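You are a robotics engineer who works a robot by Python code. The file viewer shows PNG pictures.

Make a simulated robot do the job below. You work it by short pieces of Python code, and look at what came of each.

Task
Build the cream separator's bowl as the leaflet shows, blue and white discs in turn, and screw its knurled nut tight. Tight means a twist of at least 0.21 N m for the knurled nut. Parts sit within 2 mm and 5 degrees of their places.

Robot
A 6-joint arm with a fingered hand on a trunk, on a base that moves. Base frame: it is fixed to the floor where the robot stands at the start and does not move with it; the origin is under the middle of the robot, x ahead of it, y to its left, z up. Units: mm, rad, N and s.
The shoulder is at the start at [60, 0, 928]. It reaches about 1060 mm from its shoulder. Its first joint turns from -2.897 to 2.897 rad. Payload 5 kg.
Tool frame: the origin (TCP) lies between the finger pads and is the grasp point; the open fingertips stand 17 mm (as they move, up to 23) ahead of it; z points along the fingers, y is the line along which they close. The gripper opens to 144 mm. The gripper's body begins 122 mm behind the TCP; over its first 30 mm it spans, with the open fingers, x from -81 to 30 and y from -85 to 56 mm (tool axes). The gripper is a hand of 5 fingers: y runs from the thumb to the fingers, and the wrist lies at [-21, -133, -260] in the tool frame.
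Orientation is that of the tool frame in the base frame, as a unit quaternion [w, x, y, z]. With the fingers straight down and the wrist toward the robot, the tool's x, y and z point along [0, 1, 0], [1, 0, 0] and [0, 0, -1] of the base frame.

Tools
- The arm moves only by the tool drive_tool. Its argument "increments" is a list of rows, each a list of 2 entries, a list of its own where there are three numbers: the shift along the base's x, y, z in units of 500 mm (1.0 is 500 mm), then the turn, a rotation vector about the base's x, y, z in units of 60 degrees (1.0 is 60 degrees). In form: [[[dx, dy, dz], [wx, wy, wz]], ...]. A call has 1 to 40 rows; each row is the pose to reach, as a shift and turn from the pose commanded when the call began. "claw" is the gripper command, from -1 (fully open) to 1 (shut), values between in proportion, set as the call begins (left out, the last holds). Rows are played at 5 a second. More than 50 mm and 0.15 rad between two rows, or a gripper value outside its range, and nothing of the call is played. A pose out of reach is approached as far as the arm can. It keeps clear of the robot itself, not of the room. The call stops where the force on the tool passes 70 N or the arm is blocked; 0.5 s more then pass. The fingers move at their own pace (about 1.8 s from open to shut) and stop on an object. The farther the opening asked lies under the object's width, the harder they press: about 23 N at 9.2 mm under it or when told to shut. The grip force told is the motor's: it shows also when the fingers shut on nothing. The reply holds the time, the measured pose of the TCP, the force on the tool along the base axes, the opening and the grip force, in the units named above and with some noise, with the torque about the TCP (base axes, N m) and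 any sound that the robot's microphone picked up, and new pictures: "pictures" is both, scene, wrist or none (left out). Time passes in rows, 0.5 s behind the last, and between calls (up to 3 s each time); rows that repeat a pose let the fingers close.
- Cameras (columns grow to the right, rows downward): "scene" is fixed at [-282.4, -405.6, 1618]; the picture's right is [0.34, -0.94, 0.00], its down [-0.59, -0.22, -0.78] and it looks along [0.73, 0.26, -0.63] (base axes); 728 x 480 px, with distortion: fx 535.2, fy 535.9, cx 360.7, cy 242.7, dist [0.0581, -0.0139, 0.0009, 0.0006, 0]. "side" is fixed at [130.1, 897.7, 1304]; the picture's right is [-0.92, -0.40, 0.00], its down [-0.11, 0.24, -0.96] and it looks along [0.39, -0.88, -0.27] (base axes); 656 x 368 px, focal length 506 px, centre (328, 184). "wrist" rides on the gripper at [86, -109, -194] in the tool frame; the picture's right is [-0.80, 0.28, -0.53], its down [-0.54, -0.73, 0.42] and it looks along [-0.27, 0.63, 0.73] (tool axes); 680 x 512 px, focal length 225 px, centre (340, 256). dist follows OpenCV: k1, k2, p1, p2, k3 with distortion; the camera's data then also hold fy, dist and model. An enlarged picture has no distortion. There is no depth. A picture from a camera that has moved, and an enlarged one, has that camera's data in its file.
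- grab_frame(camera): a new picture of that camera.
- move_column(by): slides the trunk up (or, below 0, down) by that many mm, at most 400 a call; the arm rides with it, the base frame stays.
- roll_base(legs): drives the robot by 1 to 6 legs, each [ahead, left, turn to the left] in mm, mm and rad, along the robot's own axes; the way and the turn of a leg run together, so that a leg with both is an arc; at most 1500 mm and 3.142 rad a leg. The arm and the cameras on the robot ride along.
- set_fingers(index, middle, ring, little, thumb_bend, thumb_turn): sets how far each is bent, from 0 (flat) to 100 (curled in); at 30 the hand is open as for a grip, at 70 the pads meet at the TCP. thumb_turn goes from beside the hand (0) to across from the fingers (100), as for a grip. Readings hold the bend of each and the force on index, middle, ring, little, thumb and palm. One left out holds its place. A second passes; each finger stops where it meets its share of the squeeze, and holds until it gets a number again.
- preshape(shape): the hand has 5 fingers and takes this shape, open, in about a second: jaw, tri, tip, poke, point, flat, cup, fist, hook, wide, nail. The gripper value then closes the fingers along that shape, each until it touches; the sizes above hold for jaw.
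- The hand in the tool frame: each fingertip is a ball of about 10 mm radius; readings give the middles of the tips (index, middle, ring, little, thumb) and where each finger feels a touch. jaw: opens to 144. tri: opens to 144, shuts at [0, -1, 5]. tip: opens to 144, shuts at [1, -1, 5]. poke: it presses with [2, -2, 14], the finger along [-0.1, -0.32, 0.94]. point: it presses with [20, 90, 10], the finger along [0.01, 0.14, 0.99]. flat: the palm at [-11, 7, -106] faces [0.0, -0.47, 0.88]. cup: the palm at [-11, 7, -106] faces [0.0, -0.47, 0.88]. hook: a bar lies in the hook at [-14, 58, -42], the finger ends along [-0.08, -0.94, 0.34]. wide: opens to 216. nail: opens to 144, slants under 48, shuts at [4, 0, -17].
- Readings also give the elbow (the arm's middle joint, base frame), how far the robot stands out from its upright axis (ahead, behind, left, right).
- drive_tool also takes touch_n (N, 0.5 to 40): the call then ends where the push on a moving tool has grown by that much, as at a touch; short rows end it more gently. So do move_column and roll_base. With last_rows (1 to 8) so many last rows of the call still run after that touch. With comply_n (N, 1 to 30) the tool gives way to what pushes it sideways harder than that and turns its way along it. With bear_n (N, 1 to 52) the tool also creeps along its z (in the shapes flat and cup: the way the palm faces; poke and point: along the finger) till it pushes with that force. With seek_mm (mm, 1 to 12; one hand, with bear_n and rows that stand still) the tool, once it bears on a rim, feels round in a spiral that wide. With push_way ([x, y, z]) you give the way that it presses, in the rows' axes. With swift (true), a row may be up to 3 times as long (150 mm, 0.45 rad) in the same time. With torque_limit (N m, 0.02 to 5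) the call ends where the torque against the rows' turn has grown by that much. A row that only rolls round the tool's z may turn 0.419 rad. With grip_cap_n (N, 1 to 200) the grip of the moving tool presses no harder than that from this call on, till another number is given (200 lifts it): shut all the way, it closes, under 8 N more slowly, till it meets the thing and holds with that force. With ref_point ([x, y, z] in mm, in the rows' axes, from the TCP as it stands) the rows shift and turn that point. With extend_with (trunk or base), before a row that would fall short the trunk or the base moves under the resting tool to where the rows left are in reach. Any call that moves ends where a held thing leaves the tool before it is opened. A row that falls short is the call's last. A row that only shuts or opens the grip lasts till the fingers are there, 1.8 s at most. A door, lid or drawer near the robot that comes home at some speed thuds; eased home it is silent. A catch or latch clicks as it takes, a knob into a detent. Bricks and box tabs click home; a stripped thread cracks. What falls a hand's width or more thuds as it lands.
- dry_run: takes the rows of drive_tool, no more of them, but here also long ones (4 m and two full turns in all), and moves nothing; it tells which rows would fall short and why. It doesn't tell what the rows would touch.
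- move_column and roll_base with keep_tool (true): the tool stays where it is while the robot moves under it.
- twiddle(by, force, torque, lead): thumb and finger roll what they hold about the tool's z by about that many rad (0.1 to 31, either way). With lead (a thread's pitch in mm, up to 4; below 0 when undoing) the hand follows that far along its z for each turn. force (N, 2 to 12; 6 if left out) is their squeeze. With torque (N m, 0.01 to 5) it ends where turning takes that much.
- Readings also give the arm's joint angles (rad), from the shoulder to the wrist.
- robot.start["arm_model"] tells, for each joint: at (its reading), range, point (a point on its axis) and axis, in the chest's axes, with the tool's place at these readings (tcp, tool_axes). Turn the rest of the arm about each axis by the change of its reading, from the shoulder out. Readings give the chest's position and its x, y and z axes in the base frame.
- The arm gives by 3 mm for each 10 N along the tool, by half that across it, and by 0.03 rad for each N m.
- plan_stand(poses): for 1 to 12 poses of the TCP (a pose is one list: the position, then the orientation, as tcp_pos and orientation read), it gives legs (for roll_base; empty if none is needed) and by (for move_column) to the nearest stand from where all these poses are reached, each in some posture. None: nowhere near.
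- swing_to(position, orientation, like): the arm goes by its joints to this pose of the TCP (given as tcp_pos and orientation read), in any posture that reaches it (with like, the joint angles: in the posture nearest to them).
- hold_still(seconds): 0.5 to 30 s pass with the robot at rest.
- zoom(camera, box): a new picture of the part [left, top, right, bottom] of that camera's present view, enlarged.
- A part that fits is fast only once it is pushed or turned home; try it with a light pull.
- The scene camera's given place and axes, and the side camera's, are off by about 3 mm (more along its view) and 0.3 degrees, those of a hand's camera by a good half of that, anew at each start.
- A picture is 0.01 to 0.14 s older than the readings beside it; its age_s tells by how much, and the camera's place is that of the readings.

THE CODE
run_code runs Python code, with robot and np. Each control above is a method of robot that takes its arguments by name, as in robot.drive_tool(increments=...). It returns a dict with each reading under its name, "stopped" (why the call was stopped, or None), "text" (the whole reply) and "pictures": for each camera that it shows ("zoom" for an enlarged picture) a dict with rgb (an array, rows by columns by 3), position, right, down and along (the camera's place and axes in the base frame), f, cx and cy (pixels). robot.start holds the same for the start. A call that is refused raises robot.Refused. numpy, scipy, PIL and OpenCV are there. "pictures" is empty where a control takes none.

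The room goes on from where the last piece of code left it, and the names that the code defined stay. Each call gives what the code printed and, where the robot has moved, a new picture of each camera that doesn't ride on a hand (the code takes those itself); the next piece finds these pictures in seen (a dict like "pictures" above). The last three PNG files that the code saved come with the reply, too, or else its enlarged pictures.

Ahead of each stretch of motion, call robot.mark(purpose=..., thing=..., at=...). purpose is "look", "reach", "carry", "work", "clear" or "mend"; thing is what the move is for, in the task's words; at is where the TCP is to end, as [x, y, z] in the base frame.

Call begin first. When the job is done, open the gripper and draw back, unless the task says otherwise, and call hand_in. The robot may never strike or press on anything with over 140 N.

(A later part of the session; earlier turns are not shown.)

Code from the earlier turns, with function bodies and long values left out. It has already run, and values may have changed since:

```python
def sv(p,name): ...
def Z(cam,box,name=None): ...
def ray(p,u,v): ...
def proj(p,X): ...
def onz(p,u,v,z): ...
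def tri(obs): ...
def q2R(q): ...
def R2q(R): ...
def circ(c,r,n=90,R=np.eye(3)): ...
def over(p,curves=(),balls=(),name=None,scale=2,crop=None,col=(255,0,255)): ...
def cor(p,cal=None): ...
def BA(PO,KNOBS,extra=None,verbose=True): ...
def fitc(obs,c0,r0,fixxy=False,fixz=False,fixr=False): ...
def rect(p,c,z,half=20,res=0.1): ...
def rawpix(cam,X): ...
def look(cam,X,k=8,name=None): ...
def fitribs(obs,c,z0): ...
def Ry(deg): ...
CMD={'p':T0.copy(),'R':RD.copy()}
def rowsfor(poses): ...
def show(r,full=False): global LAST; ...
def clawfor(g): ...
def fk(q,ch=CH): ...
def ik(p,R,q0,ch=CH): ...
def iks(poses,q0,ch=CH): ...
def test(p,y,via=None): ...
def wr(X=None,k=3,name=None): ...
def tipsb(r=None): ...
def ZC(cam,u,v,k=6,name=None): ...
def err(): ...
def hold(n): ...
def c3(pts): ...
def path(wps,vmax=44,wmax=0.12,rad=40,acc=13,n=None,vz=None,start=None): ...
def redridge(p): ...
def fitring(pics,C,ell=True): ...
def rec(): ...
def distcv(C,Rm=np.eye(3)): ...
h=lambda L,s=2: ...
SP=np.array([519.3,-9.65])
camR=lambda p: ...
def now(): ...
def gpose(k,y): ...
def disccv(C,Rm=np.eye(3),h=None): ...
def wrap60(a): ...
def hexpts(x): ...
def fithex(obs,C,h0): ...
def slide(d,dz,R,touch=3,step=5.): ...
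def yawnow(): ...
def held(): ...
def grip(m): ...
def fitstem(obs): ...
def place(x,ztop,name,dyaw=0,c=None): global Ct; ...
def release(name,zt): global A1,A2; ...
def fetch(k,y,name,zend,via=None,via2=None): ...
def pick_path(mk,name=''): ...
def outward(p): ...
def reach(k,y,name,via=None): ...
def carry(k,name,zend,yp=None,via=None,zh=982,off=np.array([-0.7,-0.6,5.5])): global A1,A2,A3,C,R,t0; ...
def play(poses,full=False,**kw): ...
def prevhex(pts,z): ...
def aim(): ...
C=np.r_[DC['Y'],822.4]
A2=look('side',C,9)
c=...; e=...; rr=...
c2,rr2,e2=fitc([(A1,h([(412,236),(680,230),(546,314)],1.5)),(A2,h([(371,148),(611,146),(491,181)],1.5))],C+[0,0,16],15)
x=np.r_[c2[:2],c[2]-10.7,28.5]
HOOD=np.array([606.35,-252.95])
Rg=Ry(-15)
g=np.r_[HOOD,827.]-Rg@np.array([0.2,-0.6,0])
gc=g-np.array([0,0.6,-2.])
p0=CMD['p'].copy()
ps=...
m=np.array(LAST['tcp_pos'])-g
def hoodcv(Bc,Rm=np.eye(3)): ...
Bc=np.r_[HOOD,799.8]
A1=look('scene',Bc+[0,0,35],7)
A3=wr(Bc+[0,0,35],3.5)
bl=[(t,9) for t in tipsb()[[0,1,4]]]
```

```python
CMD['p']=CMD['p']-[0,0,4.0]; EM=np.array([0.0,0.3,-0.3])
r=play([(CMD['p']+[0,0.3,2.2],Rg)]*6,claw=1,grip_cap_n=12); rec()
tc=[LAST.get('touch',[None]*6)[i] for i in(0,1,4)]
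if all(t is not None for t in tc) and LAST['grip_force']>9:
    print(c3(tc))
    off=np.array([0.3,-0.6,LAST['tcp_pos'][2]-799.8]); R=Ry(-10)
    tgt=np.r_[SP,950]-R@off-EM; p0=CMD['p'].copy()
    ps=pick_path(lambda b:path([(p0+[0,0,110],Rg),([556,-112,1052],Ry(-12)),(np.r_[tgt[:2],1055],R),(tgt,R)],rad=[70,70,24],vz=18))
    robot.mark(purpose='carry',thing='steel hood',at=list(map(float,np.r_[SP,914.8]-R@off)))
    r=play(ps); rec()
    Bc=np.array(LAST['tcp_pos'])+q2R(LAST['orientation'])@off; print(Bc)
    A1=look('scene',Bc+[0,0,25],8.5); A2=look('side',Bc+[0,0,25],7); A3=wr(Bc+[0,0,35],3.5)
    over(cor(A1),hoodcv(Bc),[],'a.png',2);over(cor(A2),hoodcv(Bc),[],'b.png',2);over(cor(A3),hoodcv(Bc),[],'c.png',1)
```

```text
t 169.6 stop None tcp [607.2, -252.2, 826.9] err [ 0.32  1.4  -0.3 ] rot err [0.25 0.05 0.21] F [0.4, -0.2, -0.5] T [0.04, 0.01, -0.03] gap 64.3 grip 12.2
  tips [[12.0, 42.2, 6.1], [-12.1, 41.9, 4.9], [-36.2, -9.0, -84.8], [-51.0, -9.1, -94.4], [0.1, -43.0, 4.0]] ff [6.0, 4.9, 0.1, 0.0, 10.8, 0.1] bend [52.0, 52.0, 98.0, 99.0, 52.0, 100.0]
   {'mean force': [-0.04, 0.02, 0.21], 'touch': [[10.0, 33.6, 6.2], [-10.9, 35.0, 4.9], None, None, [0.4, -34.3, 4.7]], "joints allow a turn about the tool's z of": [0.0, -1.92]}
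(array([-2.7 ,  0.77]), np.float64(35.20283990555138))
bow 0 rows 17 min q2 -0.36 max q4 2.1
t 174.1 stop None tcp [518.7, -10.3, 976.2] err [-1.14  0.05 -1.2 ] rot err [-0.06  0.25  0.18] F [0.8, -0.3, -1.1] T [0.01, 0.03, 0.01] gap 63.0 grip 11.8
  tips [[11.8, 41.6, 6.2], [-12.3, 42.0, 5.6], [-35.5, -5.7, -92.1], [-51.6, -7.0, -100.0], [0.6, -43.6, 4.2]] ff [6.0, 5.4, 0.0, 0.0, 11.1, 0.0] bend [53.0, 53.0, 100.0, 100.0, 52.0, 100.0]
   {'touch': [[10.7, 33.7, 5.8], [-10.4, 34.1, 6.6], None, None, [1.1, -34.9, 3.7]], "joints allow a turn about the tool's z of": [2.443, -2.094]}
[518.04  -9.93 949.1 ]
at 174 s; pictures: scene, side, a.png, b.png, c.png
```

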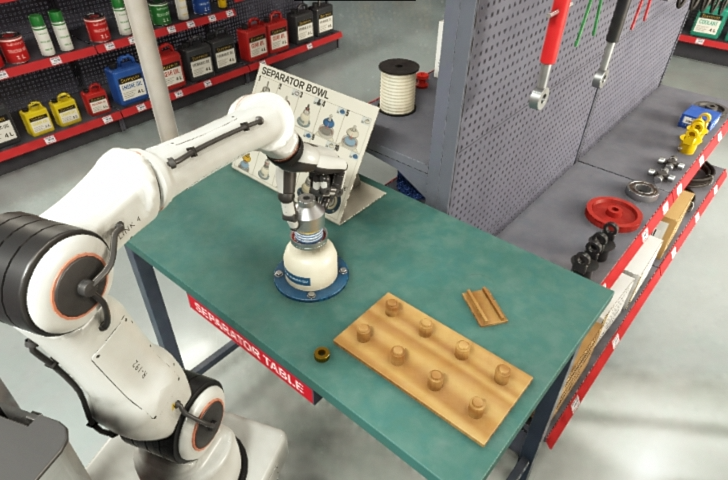

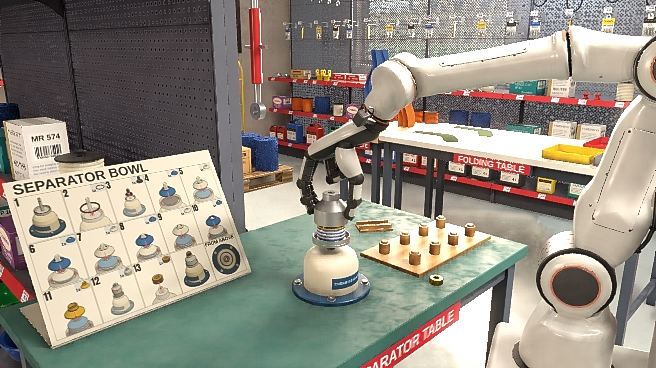

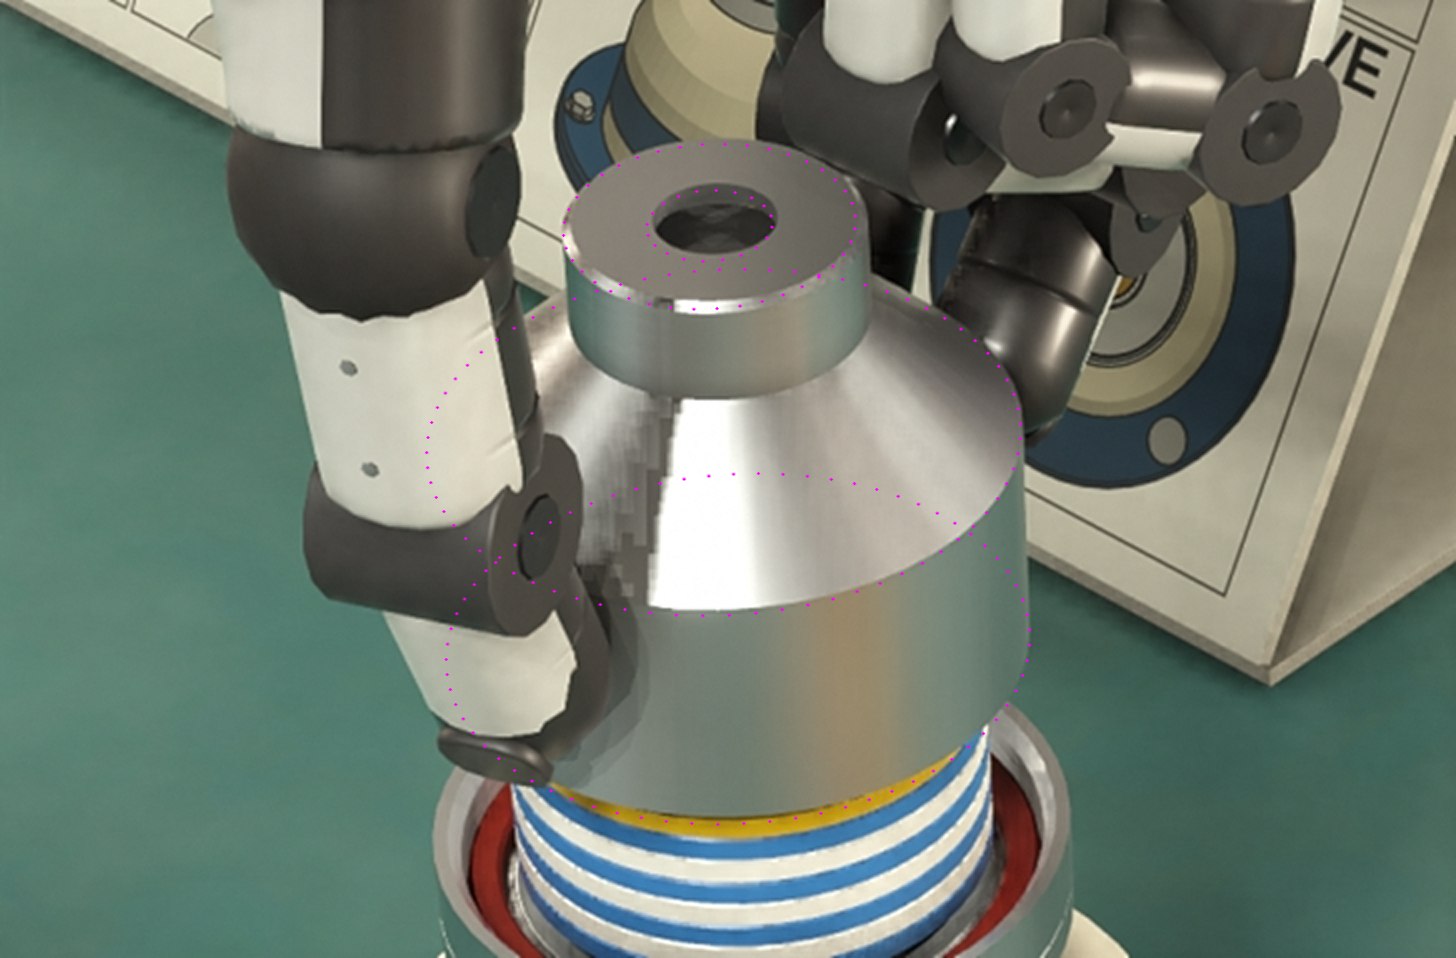

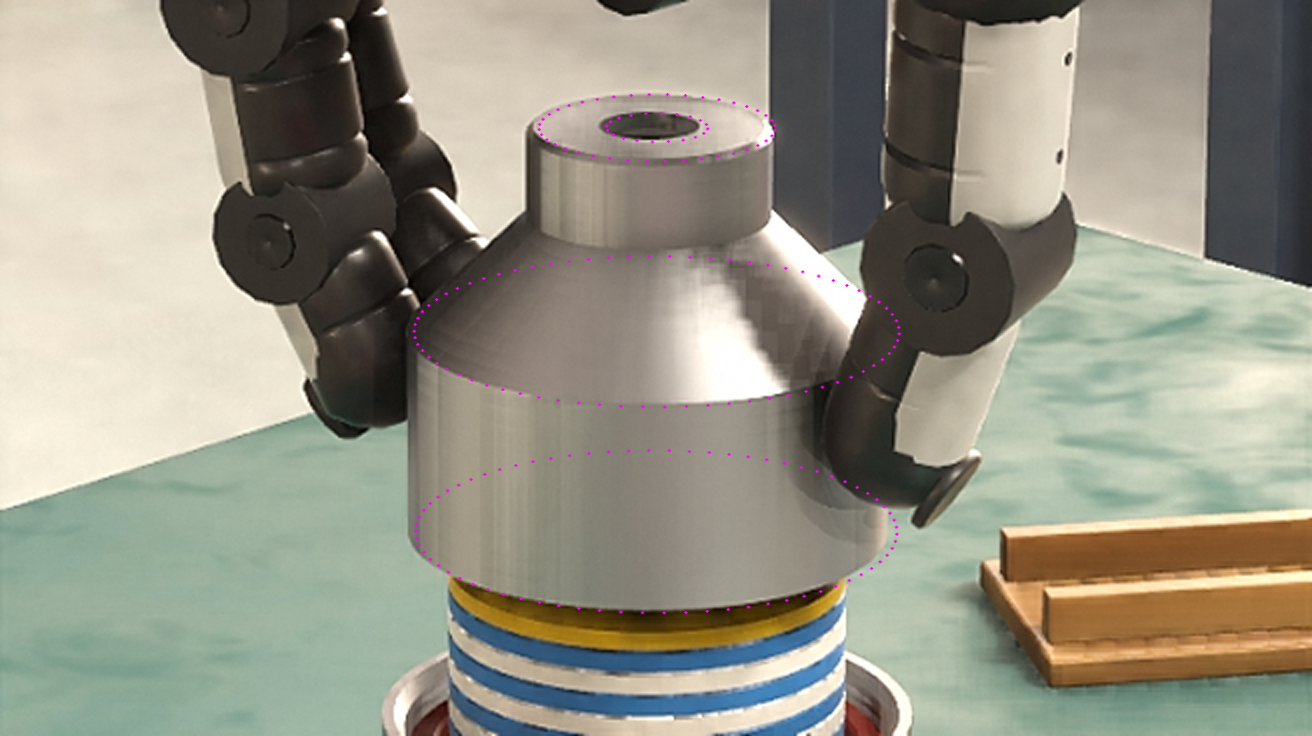

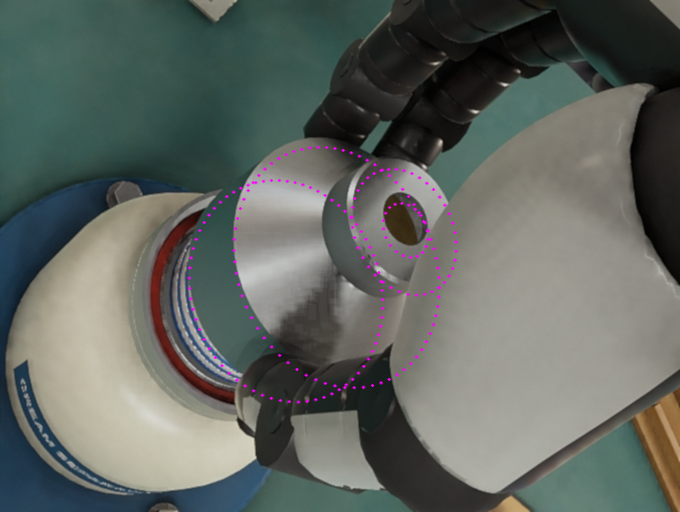

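```python
c,rr,e=fitc([(A1,h([(652,219),(777,217),(714,183),(715,253)])),(A2,h([(599,125),(701,125),(650,111),(650,139)]))],Bc+[0,0,62],7.37); print(c,rr,e)
c2,rr2,e2=fitc([(A1,h([(1029,635),(730,817)])),(A2,h([(408,528),(887,532),(650,610)]))],Bc,35.5,fixr=True); print(c2,rr2,e2)
cc=(c[:2]+c2[:2])/2; print(aim(),cc)
d=np.r_[aim()-cc,0]; p0=CMD['p'].copy(); t0=now()[0]
zs=[3,7,11,14,17,20,23,26,29,31.5,34,36,38]
r=play([(p0+d*(0.7 if i==0 else 1)+[0,0,-z],R) for i,z in enumerate(zs)],touch_n=5); rec()
print('bottom',c2+now()[0]-t0)
A1=look('scene',np.r_[SP,945],8); A2=look('side',np.r_[SP,950],6.5)
over(cor(A1),hoodcv(np.r_[SP,914.8])[1:],[],'a.png',2);over(cor(A2),hoodcv(np.r_[SP,914.8])[1:],[],'b.png',2)
```

```text
[ 519.24  -10.02 1011.19] 7.37 0.06
[519.2   -9.45 949.41] 35.5 0.14
[518.84  -9.8 ] [519.22  -9.73]
t 177.5 stop stopped in row 13: the force on the tool changed by as much as was asked; the commanded pose now lies on the row's line, as far along as the tool got tcp [519.3, -9.6, 943.8] err [-0.17  0.82 -0.3 ] rot err [-0.06  0.25  0.18] F [0.1, 1.2, -0.8] T [-0.03, -0.01, -0.04] gap 62.7 grip 11.8
  tips [[13.4, 41.2, 5.9], [-12.0, 41.1, 5.4], [-35.5, -5.7, -92.1], [-51.6, -7.0, -100.0], [0.6, -43.6, 4.2]] ff [5.7, 5.6, 0.0, 0.1, 11.7, 0.0] bend [53.0, 53.0, 100.0, 100.0, 52.0, 100.0]
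   {'touch': [[9.5, 34.2, 5.9], [-9.8, 34.4, 6.2], None, None, [0.4, -35.0, 4.7]], "joints allow a turn about the tool's z of": [3.84, -2.094], 'stopped in row 13': "the force on the tool changed by as much as was asked; the commanded pose now lies on the row's line, as far along as the tool got"}
bottom [519.97  -9.51 914.7 ]
at 177 s; pictures: scene, side, a.png, b.png
```

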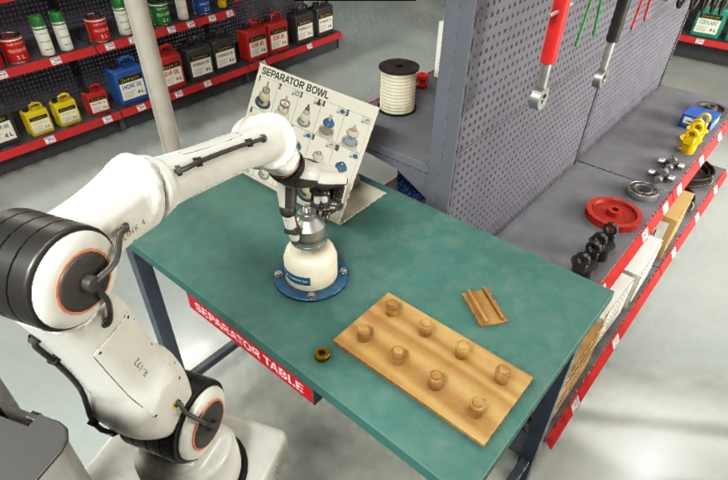

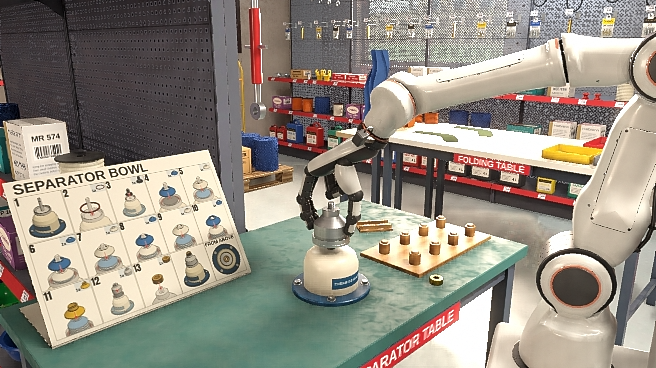

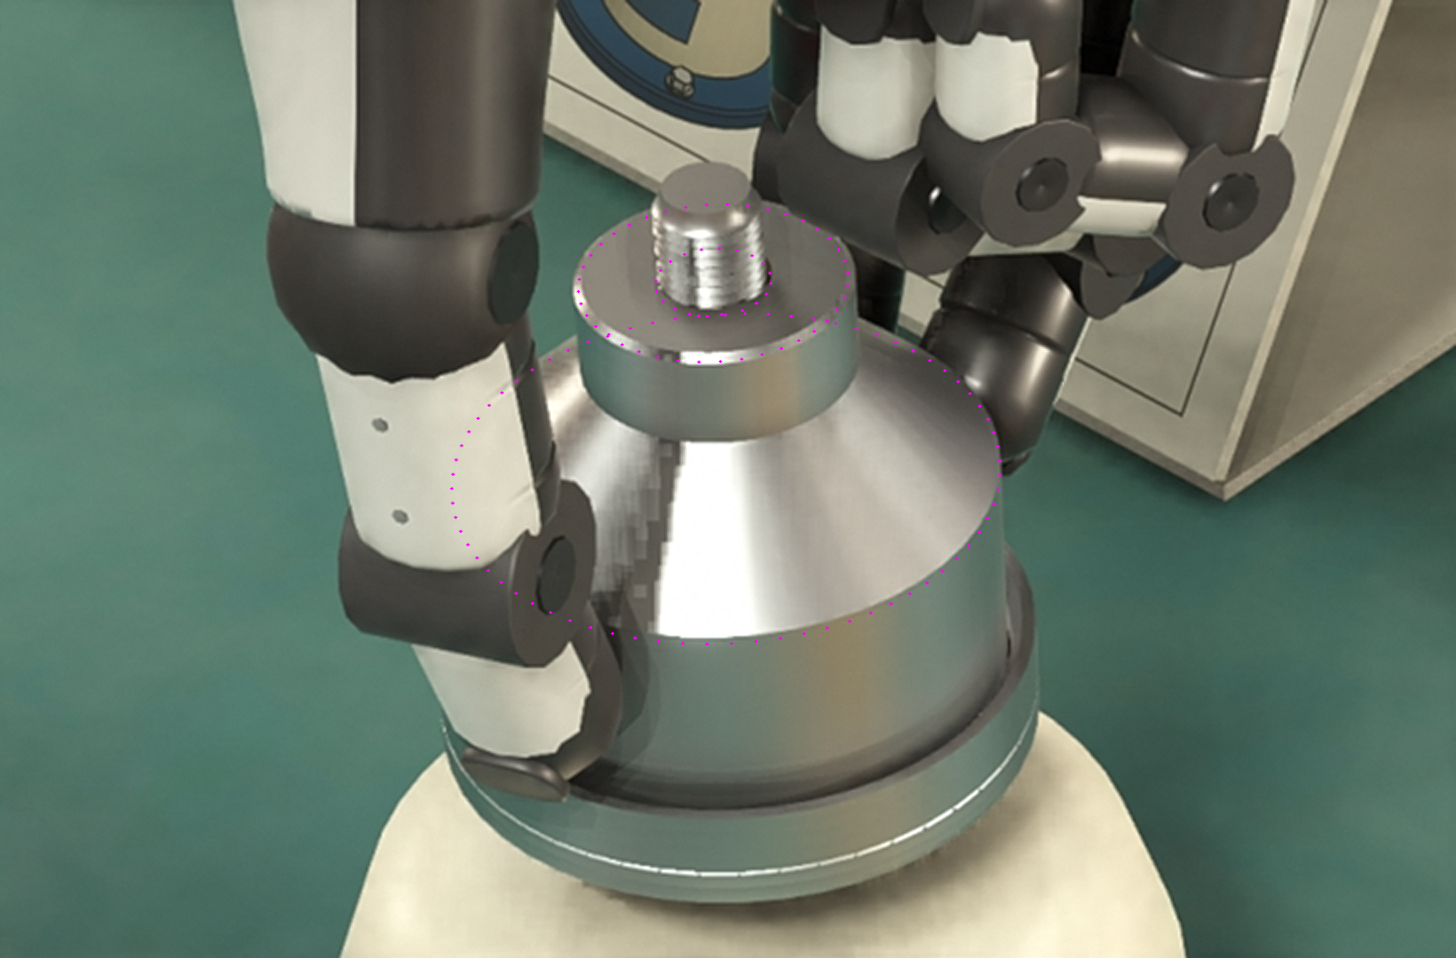

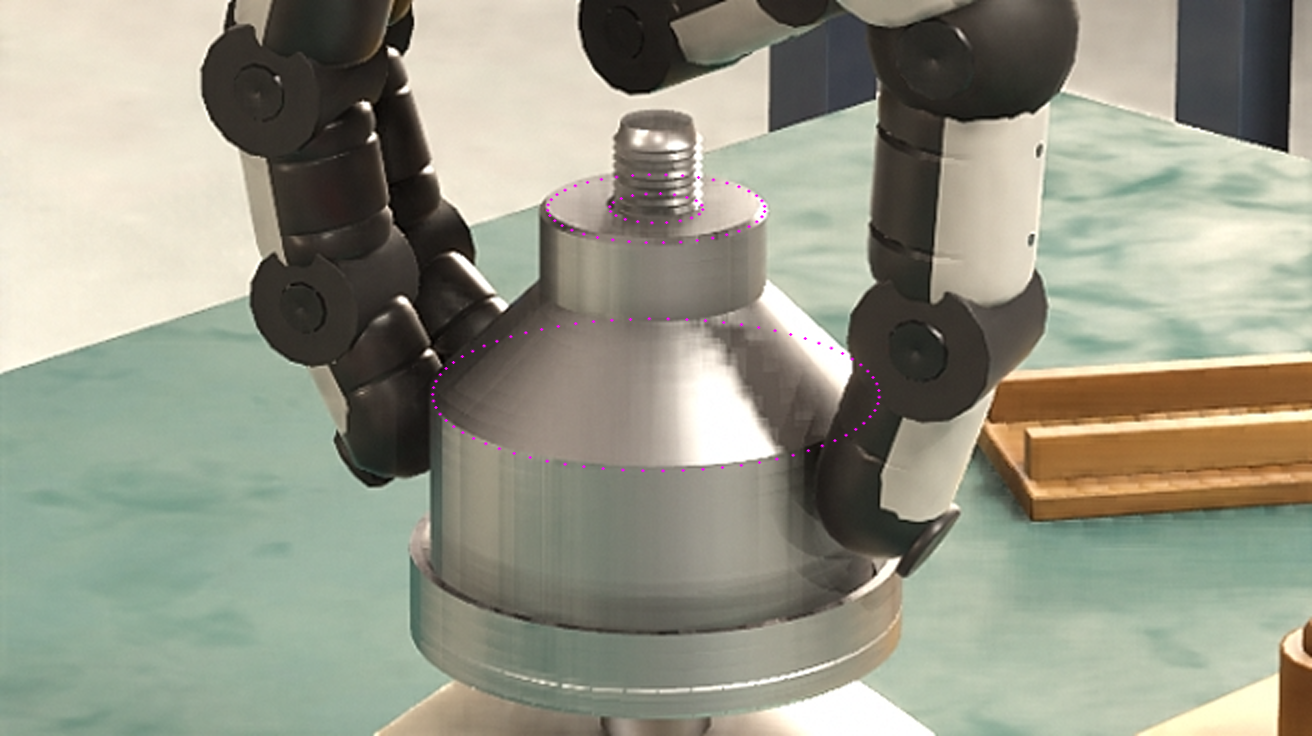

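```python
robot.mark(purpose='clear',thing='steel hood',at=[519.,-10.,1025.])
r=play(hold(1),claw=clawfor(88)); rec()
A2=look('side',np.r_[SP,978],16); over(cor(A2),hoodcv(np.r_[SP,914.8])[2:3],[],'a.png',2)
NUT=np.array([317.2,-120.2]); Rg=Ry(62); p0=CMD['p'].copy(); gc=np.r_[NUT,865]
def mk(b):
    v=np.array([440,-85.]); v=v+outward(v)*b
    return path([(np.r_[p0[:2],1030],CMD['R']),(np.r_[v,1010],Ry(45)),(gc+[0,0,60],Rg),(gc,Rg)],rad=[24,70,40])
ps=pick_path(mk)
if ps:
    robot.mark(purpose='reach',thing='knurled nut',at=[317.2,-120.2,805.])
    r=play(ps); rec()
    r=robot.preshape(shape='nail'); show(r)
    A2=look('side',np.r_[SP,950],6.5); over(cor(A2),hoodcv(np.r_[SP,914.8])[1:],[],'b.png',1.5)
```

```text
t 179.2 stop None tcp [519.1, -9.5, 943.7] err [-0.37  0.92 -0.4 ] rot err [-0.06  0.25  0.18] F [-0.1, 0.2, -0.3] T [0.01, 0.04, -0.02] gap 87.2 grip 0.1
  tips [[13.5, 54.1, 6.4], [-11.4, 54.4, 6.3], [-35.4, -10.9, -78.8], [-50.6, -12.5, -87.7], [0.3, -55.2, 4.1]] ff [0.1, 0.1, 0.1, 0.0, 0.1, 0.0] bend [45.0, 46.0, 95.0, 96.0, 46.0, 99.0]
   {'mean force': [0.06, 0.03, -0.17], "joints allow a turn about the tool's z of": [3.84, -2.094]}
bow 0 rows 21 min q2 -0.39 max q4 2.31
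t 183.8 stop None tcp [317.4, -119.4, 862.1] err [ 0.2  0.8 -2.9] rot err [0.   0.   0.12] F [-0.5, -1.5, 0.4] T [-0.02, 0.0, 0.0] gap 87.3 grip 0.2
  tips [[13.5, 54.1, 6.4], [-11.4, 54.4, 6.3], [-34.9, -9.4, -80.0], [-50.6, -12.5, -87.7], [0.3, -55.2, 4.1]] ff [0.1, 0.0, 0.0, 0.1, 0.0, 0.0] bend [45.0, 46.0, 95.0, 96.0, 46.0, 99.0]
   {"joints allow a turn about the tool's z of": [0.349, -0.349]}
t 184.7 stop None tcp [317.2, -119.5, 862.5] err [ 0.   0.7 -2.5] rot err [-0.28 -0.17 -0.02] F [0.4, -0.5, -0.3] T [-0.02, -0.01, 0.0] gap 129.1 grip 0.1
  tips [[1.3, 80.4, 4.9], [-12.8, -5.9, -61.3], [-34.9, -9.4, -80.0], [-50.6, -12.5, -87.7], [0.2, -81.6, 2.9]] ff [0.1, 0.1, 0.0, 0.1, 0.1, 0.0] bend [30.0, 90.0, 95.0, 96.0, 35.0, 98.0]
at 185 s; pictures: scene, side, a.png, b.png
```

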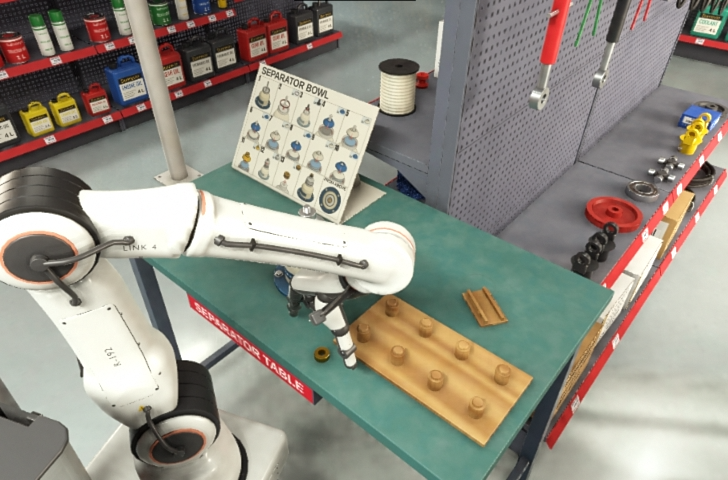

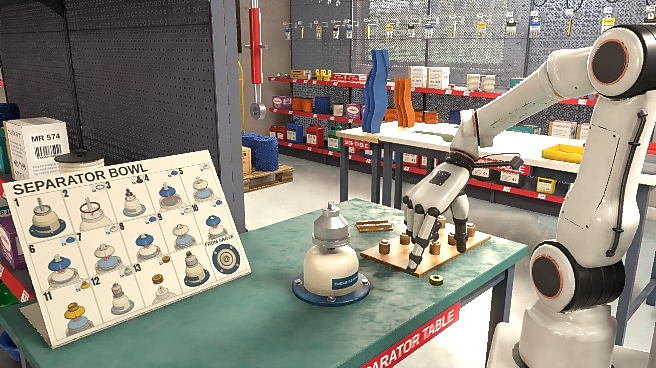

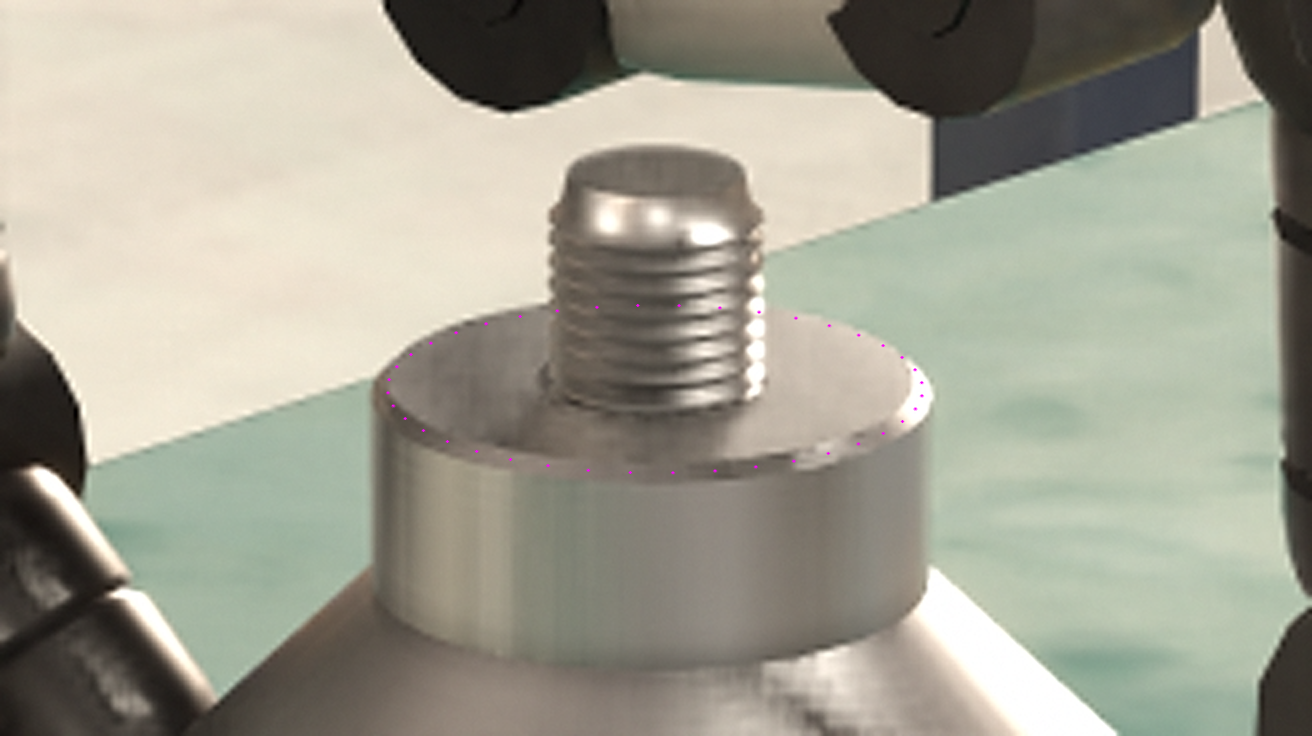

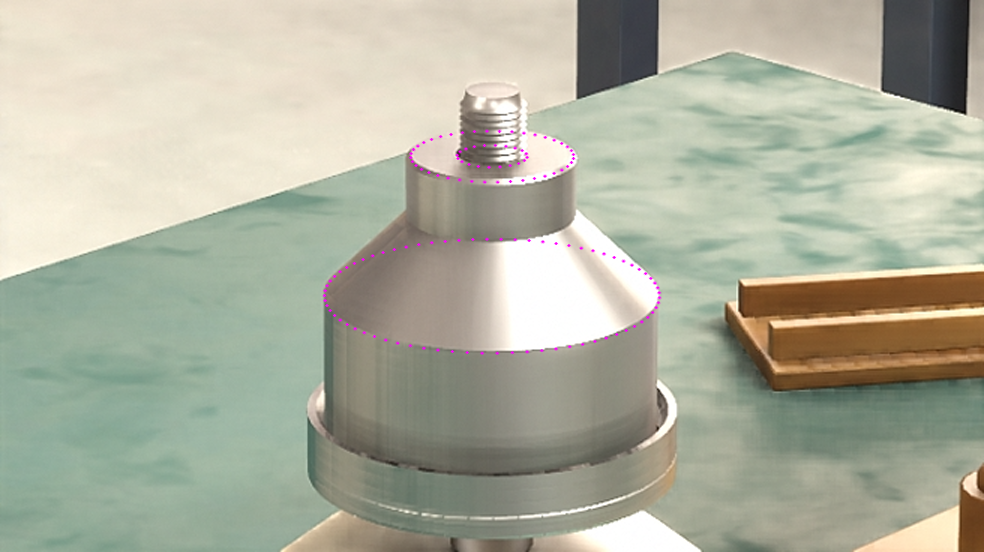

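```python
CMD['p']=CMD['p']-[0,0,2.3]
r=play(path([(np.r_[NUT,832]-Rg@np.array([1,0,0])-EM,Rg)],vmax=7,acc=4,n=7),claw=clawfor(41)); rec()
def nutcv(Bc,Rm=np.eye(3)): return [circ(Bc,15.2,40,Rm),circ(Bc+Rm@[0,0,12.6],14.6,40,Rm),circ(Bc+Rm@[0,0,12.6],7.4,20,Rm)]
Bc=np.r_[NUT,799.7]
A1=look('scene',Bc+[0,0,20],9); A2=look('side',Bc+[0,0,20],9); A3=wr(Bc+[0,0,12],5)
bl=[(t,9) for t in tipsb()[[0,4]]]
over(cor(A1),nutcv(Bc),bl,'a.png',1.5);over(cor(A2),nutcv(Bc),bl,'b.png',1.5);over(cor(A3),nutcv(Bc),bl,'c.png',1.5)
```

```text
t 189.1 stop None tcp [316.6, -121.6, 834.6] err [-1.48 -0.63  2.3 ] rot err [0.   0.   0.12] F [-0.1, 0.3, -0.3] T [-0.03, 0.02, -0.04] gap 45.4 grip 4.4
  tips [[2.2, 31.7, -15.4], [-14.0, -5.1, -67.8], [-35.3, -9.6, -80.3], [-52.2, -12.4, -88.8], [1.3, -34.0, -16.2]] ff [0.0, 0.0, 0.0, 0.1, 0.0, 0.0] bend [68.0, 94.0, 96.0, 97.0, 47.0, 100.0]
   {"joints allow a turn about the tool's z of": [0.524, -0.349]}
at 189 s; pictures: scene, side, a.png, b.png, c.png
```

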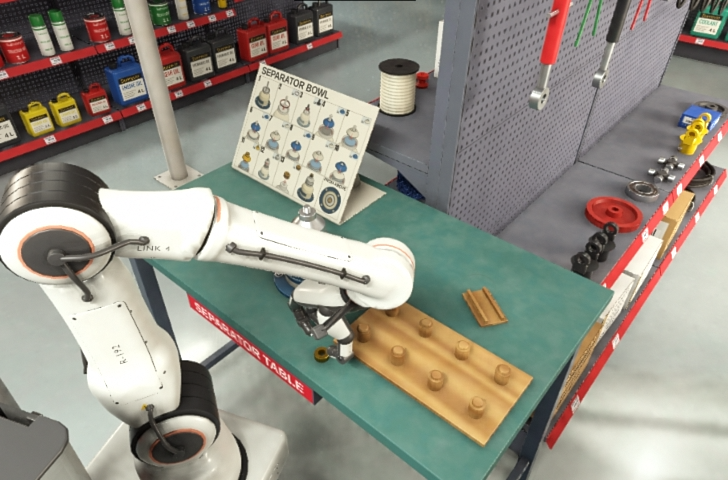

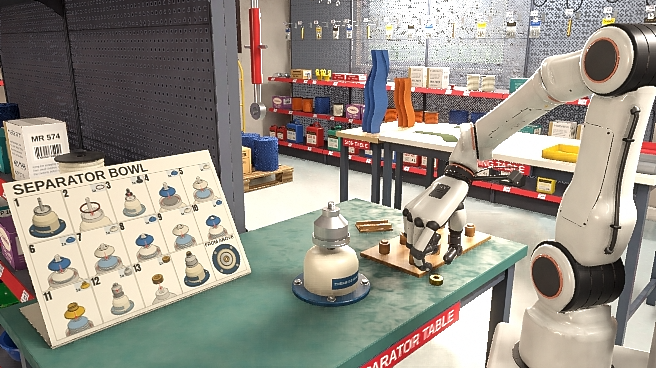

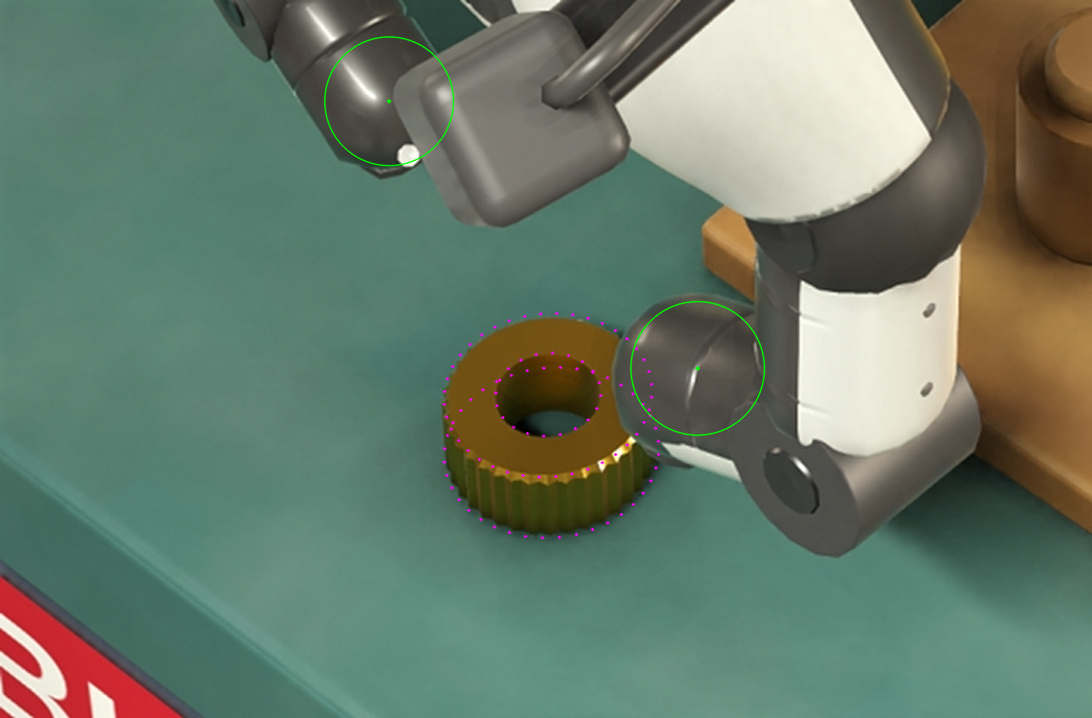

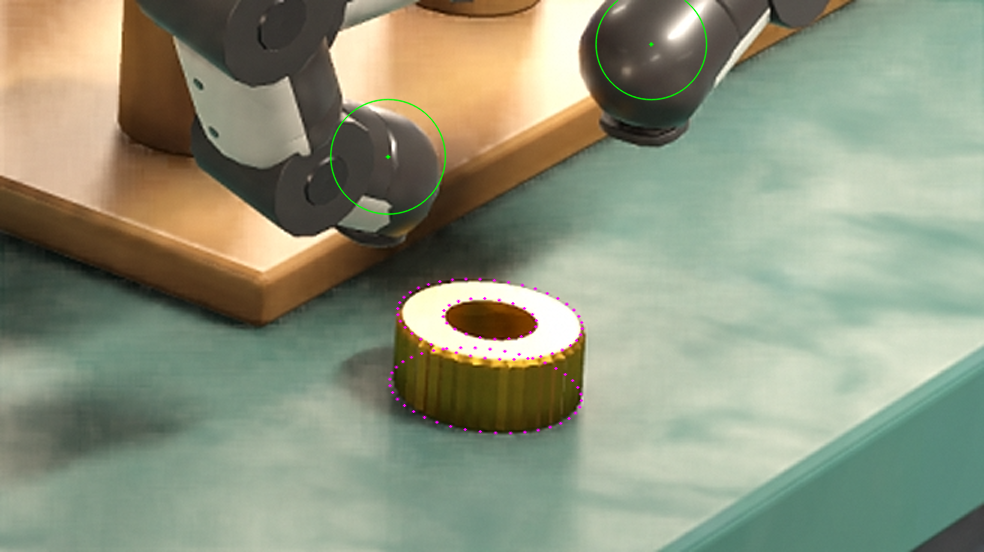

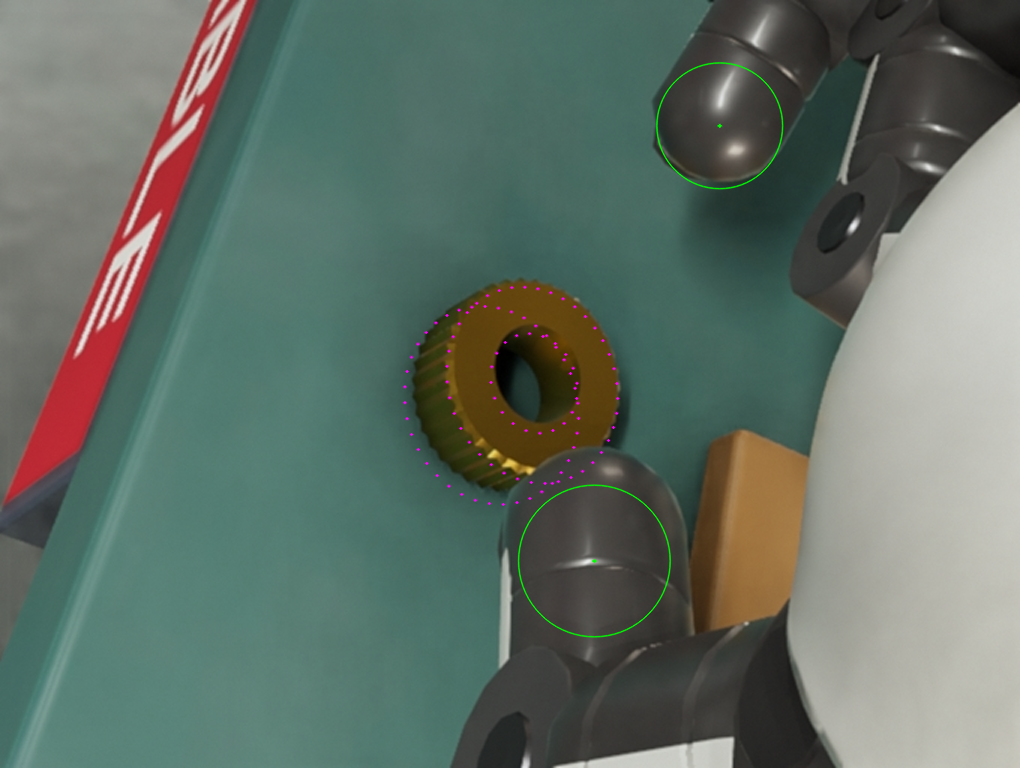

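```python
EM=np.array([-0.5,0.1,-0.3])
gc=np.r_[NUT,0]-Rg@np.array([1.7,-0.3,0])-EM; gc[2]=0; z0=CMD['p'][2]
ps=[(gc+[0,0,z],Rg) for z in [828,823,818,813,808,803,800,797.5,795.5,793.5,791.5]]
r=play(ps,touch_n=2.5); rec()
print('tips',tipsb()[[0,4]])
if r['stopped'] and LAST['tcp_pos'][2]<799.5:
    r=play(hold(5),claw=1,grip_cap_n=6,bear_n=3); rec(); print('tips',tipsb()[[0,4]])
A1=look('scene',Bc+[0,0,10],11,'a.png'); A2=look('side',Bc+[0,0,10],11,'b.png'); A3=wr(Bc+[0,0,12],5,'c.png')
```

```text
t 192.0 stop stopped in row 11: the force on the tool changed by as much as was asked; the commanded pose now lies on the row's line, as far along as the tool got tcp [319.3, -119.9, 794.8] err [-0.04  0.93 -0.3 ] rot err [ 0.08 -0.14  0.09] F [0.1, 0.0, 2.2] T [0.07, 0.0, -0.01] gap 40.4 grip 0.1
  tips [[2.4, 30.1, -15.4], [-12.2, -5.4, -67.2], [-35.6, -9.6, -77.7], [-51.5, -11.5, -87.1], [1.5, -32.7, -17.6]] ff [2.0, 0.0, 0.0, 0.1, 0.0, 0.0] bend [70.0, 93.0, 95.0, 96.0, 48.0, 100.0]
   {'touch': [[6.6, 24.7, -5.3], None, None, None, None], "joints allow a turn about the tool's z of": [0.349, -0.349], 'stopped in row 11': "the force on the tool changed by as much as was asked; the commanded pose now lies on the row's line, as far along as the tool got"}
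tips [[ 331.23  -92.2   810.27]
 [ 302.63 -148.12  812.32]]
t 194.7 stop None tcp [319.0, -121.5, 793.8] err [-0.5  0.1 -0.3] rot err [-0.06 -0.22  0.09] F [0.3, -1.0, 2.5] T [0.03, -0.02, -0.02] gap 25.6 grip 6.2
  tips [[4.3, 21.3, -16.7], [-12.4, -4.8, -82.1], [-34.6, -7.0, -90.5], [-52.0, -8.2, -99.0], [3.7, -26.5, -17.5]] ff [5.8, 0.0, 0.0, 0.0, 4.6, 0.0] bend [72.0, 100.0, 100.0, 100.0, 48.0, 100.0]
   {'mean force': [-0.77, 0.15, 3.07], 'touch': [[3.6, 14.0, -14.0], None, None, None, [2.4, -16.3, -18.0]], "joints allow a turn about the tool's z of": [0.349, -0.349]}
tips [[ 325.1  -100.65  810.5 ]
 [ 303.26 -143.17  811.26]]
at 195 s; pictures: scene, side, a.png, b.png, c.png
```

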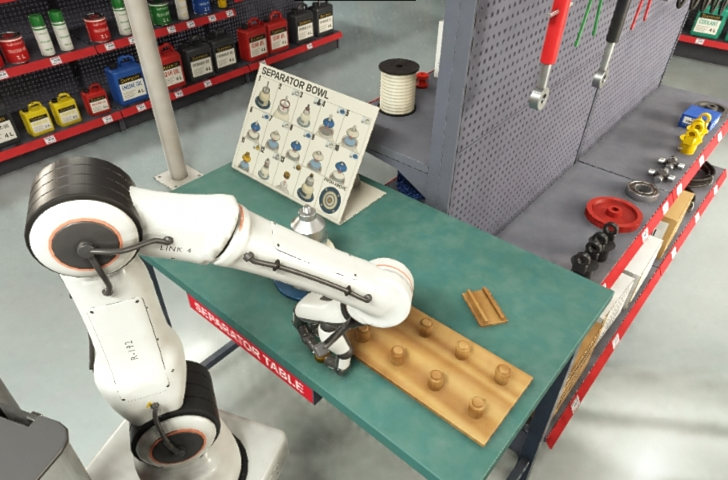

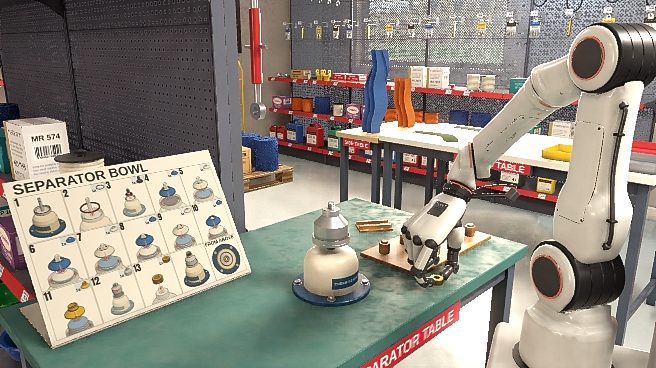

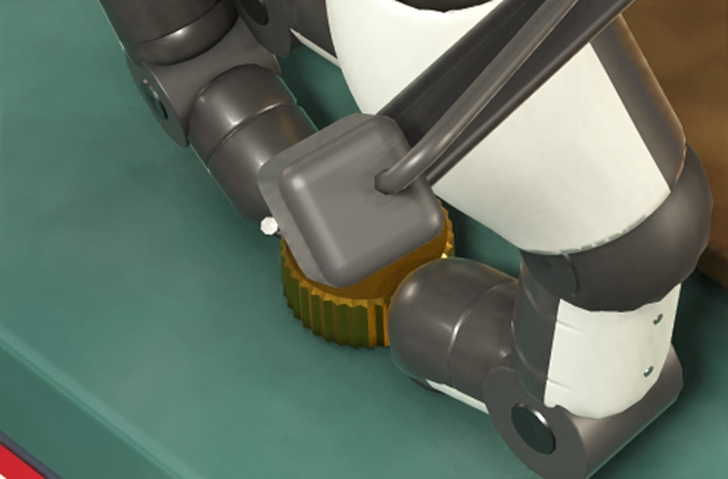

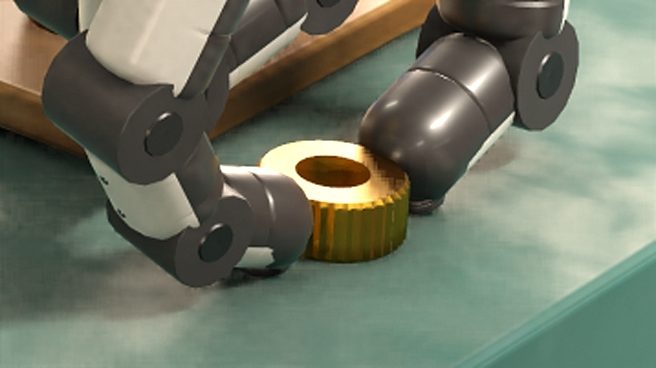

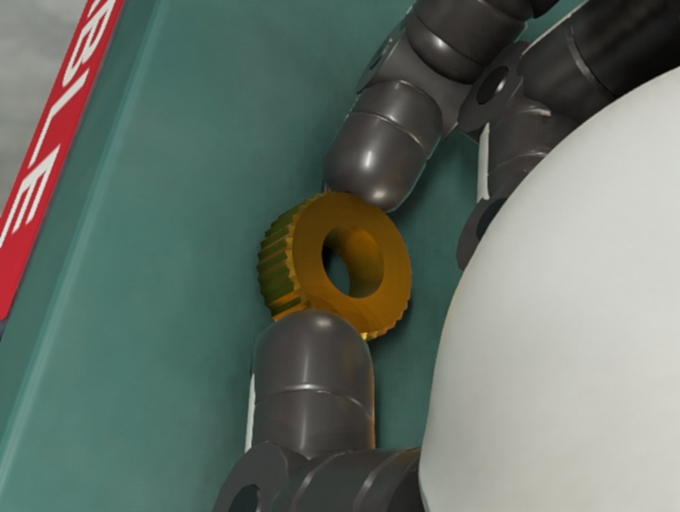

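```python
robot.mark(purpose='carry',thing='knurled nut',at=[520.,-12.,984.])
p0=CMD['p'].copy()
r=play([(p0+[0,0,z],Rg) for z in(5,13,21,28)]); rec()
Bn=np.array(LAST['tcp_pos'])+q2R(LAST['orientation'])@np.array([2.6,-1,-5.5])
A1=look('scene',Bn+[0,0,6],13); A2=look('side',Bn+[0,0,6],13); A3=wr(Bn+[0,0,12],8)
over(cor(A1),nutcv(Bn),[],'a.png',1.5);over(cor(A2),nutcv(Bn),[],'b.png',1.5);over(cor(A3),nutcv(Bn),[],'c.png',1.5)
```

```text
t 196.0 stop None tcp [317.2, -121.2, 820.4] err [-2.3  0.4 -1.7] rot err [-0.06 -0.22  0.09] F [0.8, -0.1, -0.9] T [0.01, 0.02, 0.0] gap 24.5 grip 5.9
  tips [[2.8, 22.1, -14.7], [-12.7, -4.7, -76.4], [-35.0, -7.8, -88.0], [-52.4, -10.2, -95.5], [3.7, -26.5, -17.5]] ff [3.0, 0.0, 0.1, 0.0, 3.0, 0.0] bend [72.0, 98.0, 100.0, 100.0, 48.0, 100.0]
   {'touch': [[1.6, 13.7, -16.8], None, None, None, [2.5, -15.5, -17.4]], "joints allow a turn about the tool's z of": [0.524, -0.349]}
at 196 s; pictures: scene, side, a.png, b.png, c.png
```

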